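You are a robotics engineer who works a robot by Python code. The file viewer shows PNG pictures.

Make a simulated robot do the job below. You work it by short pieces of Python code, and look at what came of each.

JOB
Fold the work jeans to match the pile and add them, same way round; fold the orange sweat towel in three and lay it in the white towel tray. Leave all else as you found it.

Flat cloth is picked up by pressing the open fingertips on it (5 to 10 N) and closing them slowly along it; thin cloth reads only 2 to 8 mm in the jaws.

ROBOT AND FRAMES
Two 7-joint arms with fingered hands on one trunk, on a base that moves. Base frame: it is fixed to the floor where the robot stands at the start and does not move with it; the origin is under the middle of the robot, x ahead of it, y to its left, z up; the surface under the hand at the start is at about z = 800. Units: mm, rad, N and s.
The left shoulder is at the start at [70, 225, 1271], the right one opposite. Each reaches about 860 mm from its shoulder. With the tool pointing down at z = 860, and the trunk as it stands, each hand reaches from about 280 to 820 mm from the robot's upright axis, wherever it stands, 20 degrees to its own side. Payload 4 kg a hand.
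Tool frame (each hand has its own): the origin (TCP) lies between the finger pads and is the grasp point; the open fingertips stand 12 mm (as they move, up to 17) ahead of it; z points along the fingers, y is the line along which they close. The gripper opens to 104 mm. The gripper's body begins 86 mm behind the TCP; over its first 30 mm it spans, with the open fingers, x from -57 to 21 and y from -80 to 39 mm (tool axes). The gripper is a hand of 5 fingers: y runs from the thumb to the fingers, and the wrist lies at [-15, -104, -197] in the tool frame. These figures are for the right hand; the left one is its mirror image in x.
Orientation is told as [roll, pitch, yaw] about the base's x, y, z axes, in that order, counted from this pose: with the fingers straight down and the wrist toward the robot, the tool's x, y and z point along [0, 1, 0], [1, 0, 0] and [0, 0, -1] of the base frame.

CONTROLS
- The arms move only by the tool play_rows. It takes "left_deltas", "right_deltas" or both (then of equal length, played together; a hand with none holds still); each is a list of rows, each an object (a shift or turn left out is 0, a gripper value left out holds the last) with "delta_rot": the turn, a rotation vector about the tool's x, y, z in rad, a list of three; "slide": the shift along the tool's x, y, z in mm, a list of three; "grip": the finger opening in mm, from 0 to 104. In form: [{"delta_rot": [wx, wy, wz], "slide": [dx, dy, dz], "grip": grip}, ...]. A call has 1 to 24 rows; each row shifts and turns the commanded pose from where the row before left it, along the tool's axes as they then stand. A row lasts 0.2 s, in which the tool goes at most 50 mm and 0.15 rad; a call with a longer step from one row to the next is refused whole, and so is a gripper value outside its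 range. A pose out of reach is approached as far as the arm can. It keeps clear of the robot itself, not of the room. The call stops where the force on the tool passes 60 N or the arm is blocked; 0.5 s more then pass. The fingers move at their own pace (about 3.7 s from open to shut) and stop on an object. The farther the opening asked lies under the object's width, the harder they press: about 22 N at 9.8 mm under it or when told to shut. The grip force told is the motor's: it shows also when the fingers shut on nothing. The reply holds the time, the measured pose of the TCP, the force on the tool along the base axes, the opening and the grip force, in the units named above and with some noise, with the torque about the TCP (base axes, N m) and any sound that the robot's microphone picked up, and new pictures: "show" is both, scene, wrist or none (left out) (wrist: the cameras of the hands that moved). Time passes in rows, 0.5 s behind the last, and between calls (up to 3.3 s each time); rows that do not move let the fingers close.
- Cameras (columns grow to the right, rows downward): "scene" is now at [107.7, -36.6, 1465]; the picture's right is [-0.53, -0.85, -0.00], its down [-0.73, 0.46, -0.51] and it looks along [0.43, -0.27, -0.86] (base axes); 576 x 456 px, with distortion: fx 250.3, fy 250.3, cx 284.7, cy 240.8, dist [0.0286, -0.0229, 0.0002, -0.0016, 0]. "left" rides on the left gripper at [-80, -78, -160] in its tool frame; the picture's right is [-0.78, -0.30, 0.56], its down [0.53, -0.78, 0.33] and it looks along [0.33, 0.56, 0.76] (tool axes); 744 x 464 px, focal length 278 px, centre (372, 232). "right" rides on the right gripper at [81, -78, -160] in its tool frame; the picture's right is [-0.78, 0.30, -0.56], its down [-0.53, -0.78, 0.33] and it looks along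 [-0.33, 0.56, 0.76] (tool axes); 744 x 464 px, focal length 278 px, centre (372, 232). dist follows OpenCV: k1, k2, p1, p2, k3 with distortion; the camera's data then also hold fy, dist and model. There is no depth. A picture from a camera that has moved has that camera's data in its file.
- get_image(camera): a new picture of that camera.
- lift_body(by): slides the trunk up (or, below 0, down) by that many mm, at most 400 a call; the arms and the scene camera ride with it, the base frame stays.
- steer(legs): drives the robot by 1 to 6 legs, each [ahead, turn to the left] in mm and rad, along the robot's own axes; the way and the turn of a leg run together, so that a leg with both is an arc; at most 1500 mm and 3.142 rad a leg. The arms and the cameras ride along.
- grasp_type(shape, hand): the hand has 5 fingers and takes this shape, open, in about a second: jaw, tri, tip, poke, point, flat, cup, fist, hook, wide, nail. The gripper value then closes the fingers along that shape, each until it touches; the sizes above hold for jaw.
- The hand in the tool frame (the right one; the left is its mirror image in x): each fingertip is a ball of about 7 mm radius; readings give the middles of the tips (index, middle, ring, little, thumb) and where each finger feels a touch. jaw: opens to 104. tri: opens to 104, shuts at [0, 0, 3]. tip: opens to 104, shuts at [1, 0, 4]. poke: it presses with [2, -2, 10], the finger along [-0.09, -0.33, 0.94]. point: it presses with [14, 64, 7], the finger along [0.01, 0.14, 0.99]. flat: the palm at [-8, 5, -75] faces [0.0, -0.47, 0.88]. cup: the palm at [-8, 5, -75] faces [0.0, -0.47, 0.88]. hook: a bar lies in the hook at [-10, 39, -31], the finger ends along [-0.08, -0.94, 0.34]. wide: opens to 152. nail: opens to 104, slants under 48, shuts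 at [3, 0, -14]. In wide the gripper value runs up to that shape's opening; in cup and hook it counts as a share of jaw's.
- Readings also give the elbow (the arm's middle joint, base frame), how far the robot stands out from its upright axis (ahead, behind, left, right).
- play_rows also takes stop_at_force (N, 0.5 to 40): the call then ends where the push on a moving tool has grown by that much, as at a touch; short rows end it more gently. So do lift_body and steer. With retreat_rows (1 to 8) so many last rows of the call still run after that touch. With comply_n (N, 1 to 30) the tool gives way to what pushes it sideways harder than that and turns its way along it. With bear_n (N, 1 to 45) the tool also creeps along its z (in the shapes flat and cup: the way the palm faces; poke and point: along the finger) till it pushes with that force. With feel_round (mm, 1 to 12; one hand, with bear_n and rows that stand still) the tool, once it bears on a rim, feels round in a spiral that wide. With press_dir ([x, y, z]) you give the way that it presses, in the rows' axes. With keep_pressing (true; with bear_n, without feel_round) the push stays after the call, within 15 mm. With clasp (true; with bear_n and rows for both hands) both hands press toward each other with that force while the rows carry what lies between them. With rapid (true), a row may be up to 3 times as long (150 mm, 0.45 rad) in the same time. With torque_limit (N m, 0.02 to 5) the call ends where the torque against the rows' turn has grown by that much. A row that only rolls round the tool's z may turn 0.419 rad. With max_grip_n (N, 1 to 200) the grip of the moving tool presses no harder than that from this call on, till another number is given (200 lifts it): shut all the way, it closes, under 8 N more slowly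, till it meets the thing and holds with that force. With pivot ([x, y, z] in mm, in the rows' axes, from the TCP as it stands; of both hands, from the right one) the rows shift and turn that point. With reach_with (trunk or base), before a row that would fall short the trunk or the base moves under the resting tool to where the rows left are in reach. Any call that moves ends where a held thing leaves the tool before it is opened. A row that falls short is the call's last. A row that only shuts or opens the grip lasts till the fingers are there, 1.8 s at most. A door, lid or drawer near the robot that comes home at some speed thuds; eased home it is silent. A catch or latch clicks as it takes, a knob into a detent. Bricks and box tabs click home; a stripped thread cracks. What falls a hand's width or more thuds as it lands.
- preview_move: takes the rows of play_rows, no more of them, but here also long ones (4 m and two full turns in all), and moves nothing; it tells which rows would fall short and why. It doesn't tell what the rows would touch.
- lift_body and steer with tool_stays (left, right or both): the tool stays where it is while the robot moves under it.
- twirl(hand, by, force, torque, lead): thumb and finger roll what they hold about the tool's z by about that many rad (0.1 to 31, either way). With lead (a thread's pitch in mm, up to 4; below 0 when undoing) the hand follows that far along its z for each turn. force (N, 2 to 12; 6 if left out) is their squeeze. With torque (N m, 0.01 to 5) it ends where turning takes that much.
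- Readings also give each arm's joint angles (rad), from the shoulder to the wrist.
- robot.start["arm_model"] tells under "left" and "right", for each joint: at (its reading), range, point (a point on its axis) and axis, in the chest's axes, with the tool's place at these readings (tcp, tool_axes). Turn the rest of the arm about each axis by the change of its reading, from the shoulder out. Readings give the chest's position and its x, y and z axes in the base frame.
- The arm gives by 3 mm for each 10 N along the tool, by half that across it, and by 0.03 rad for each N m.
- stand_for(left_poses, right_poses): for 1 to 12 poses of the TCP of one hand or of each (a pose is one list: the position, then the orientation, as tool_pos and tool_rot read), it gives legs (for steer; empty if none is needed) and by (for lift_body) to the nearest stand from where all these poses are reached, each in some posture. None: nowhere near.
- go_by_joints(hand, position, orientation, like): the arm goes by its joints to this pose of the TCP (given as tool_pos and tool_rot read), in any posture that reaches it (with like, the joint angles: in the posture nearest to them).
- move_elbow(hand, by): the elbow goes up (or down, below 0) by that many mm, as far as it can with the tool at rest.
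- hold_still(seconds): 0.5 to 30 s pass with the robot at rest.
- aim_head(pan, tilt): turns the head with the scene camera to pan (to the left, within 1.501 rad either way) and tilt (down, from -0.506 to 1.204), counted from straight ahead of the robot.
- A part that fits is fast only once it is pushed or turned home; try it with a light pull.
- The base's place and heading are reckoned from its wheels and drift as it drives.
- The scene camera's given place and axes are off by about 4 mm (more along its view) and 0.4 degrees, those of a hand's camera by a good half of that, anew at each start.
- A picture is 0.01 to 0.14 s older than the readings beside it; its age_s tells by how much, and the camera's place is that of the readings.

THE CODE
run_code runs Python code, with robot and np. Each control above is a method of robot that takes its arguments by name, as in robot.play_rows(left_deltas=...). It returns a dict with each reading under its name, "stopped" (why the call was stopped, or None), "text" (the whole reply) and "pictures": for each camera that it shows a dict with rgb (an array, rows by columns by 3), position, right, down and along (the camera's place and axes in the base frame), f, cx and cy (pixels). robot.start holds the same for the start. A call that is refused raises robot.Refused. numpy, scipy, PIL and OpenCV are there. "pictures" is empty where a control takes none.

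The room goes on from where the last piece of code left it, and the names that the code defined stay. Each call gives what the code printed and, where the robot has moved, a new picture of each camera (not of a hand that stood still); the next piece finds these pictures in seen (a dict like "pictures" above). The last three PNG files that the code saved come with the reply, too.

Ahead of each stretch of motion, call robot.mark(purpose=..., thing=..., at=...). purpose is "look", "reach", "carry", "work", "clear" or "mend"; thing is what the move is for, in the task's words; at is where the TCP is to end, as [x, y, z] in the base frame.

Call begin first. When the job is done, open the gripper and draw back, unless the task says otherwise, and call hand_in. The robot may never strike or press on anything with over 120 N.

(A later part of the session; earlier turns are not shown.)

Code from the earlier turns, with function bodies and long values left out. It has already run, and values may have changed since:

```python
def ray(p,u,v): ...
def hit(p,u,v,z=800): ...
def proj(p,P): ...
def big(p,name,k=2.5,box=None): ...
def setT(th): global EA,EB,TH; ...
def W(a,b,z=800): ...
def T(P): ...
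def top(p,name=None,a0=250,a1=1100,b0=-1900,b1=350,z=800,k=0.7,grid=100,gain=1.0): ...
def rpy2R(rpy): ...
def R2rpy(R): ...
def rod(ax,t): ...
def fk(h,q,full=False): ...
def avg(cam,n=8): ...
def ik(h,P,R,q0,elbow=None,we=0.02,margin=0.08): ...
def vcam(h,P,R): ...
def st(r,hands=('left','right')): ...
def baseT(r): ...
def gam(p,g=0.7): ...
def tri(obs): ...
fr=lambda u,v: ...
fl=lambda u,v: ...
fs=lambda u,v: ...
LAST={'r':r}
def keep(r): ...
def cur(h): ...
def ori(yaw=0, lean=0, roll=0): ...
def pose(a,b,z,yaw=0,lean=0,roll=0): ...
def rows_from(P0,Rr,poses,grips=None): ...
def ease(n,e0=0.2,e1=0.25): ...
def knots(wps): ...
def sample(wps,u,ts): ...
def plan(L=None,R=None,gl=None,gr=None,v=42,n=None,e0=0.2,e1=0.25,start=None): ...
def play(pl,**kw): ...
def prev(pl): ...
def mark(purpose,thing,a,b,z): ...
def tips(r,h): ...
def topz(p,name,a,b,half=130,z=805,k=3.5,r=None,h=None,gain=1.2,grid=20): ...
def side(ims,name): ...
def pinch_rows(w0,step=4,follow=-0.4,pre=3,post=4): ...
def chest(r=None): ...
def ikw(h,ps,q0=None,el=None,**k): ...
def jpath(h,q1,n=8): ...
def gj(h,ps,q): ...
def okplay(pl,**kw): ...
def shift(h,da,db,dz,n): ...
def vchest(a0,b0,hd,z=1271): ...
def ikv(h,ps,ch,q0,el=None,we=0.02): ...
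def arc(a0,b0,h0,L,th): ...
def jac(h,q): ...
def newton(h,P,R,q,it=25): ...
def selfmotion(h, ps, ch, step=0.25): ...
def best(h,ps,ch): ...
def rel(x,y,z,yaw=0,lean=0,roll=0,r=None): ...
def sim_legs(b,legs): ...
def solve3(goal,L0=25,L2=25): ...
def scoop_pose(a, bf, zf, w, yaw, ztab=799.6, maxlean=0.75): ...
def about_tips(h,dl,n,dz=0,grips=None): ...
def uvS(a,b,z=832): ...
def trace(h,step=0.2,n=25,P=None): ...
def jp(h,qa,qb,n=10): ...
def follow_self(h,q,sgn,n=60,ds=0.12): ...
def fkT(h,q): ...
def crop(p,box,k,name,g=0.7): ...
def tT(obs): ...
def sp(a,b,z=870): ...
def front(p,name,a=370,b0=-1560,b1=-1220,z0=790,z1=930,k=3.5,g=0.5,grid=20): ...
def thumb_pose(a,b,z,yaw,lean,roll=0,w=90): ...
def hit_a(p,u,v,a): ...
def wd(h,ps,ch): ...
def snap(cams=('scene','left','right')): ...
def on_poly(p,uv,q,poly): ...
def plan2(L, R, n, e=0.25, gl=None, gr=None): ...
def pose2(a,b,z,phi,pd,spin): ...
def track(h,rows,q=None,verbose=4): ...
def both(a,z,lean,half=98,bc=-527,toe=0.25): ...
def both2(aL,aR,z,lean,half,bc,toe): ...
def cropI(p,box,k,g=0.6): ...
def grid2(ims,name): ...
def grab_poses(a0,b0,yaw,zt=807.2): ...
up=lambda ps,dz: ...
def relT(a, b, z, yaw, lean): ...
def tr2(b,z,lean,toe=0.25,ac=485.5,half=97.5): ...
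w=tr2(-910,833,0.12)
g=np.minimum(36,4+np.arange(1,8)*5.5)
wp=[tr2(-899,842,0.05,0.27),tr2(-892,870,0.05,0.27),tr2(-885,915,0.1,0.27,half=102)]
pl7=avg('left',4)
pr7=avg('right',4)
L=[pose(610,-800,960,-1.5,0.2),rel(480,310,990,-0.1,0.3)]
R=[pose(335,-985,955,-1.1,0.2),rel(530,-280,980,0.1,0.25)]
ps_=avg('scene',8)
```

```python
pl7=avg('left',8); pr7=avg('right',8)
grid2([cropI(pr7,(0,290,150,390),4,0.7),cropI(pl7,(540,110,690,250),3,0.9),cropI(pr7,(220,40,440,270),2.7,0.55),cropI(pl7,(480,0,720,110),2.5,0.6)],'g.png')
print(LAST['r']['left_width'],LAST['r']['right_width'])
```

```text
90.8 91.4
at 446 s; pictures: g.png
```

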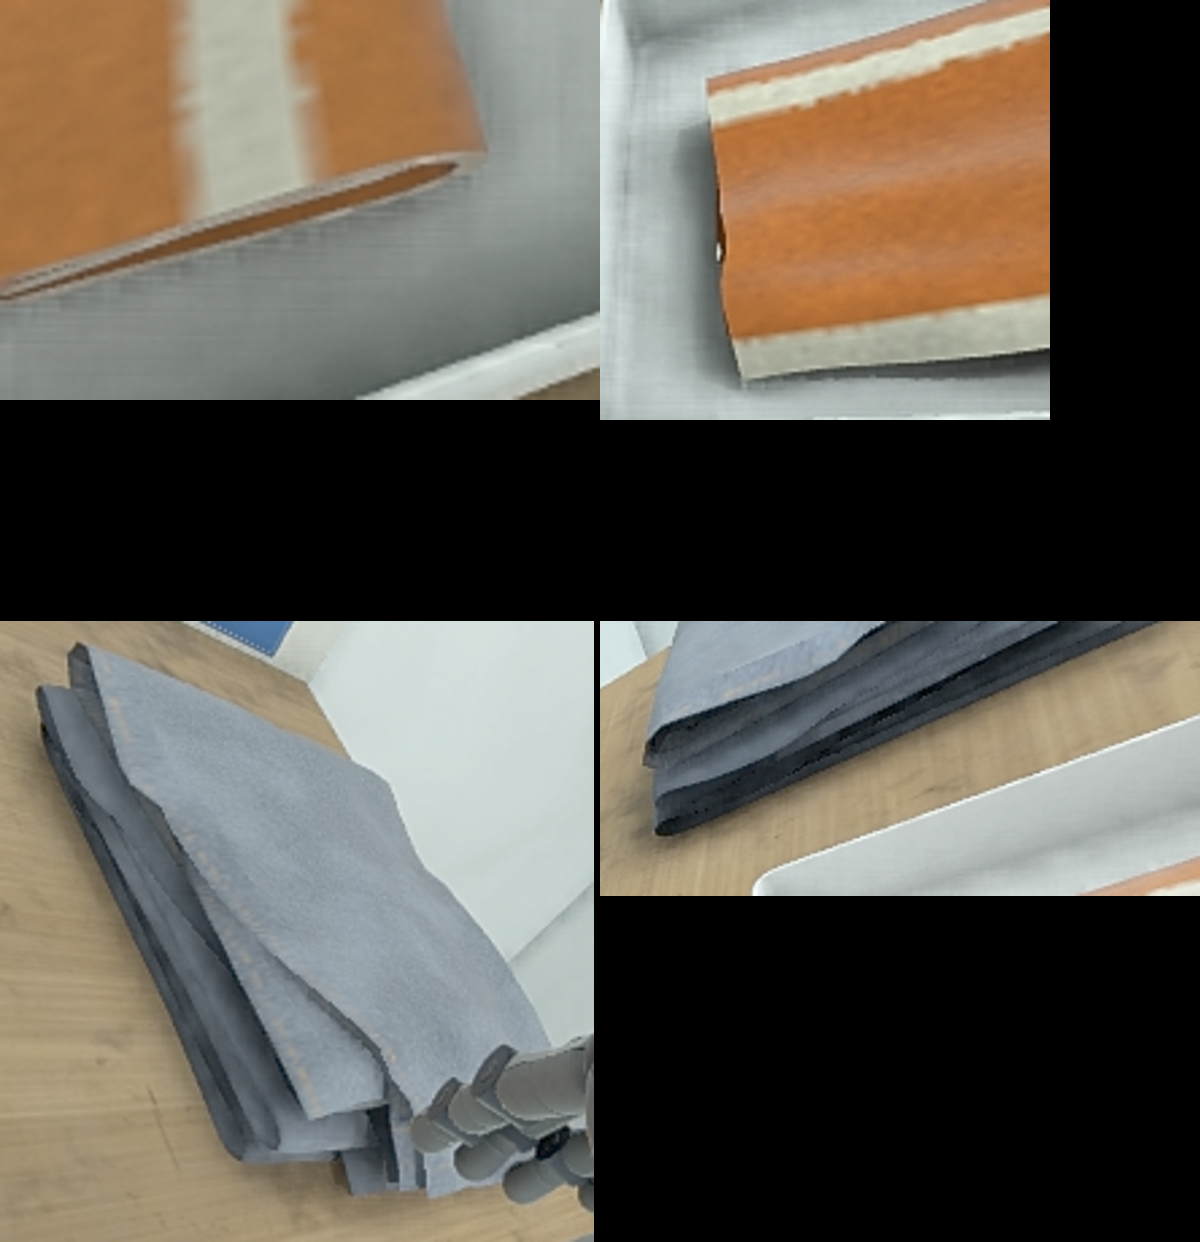

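Request:
hand_in()

```text
Handed in.
```

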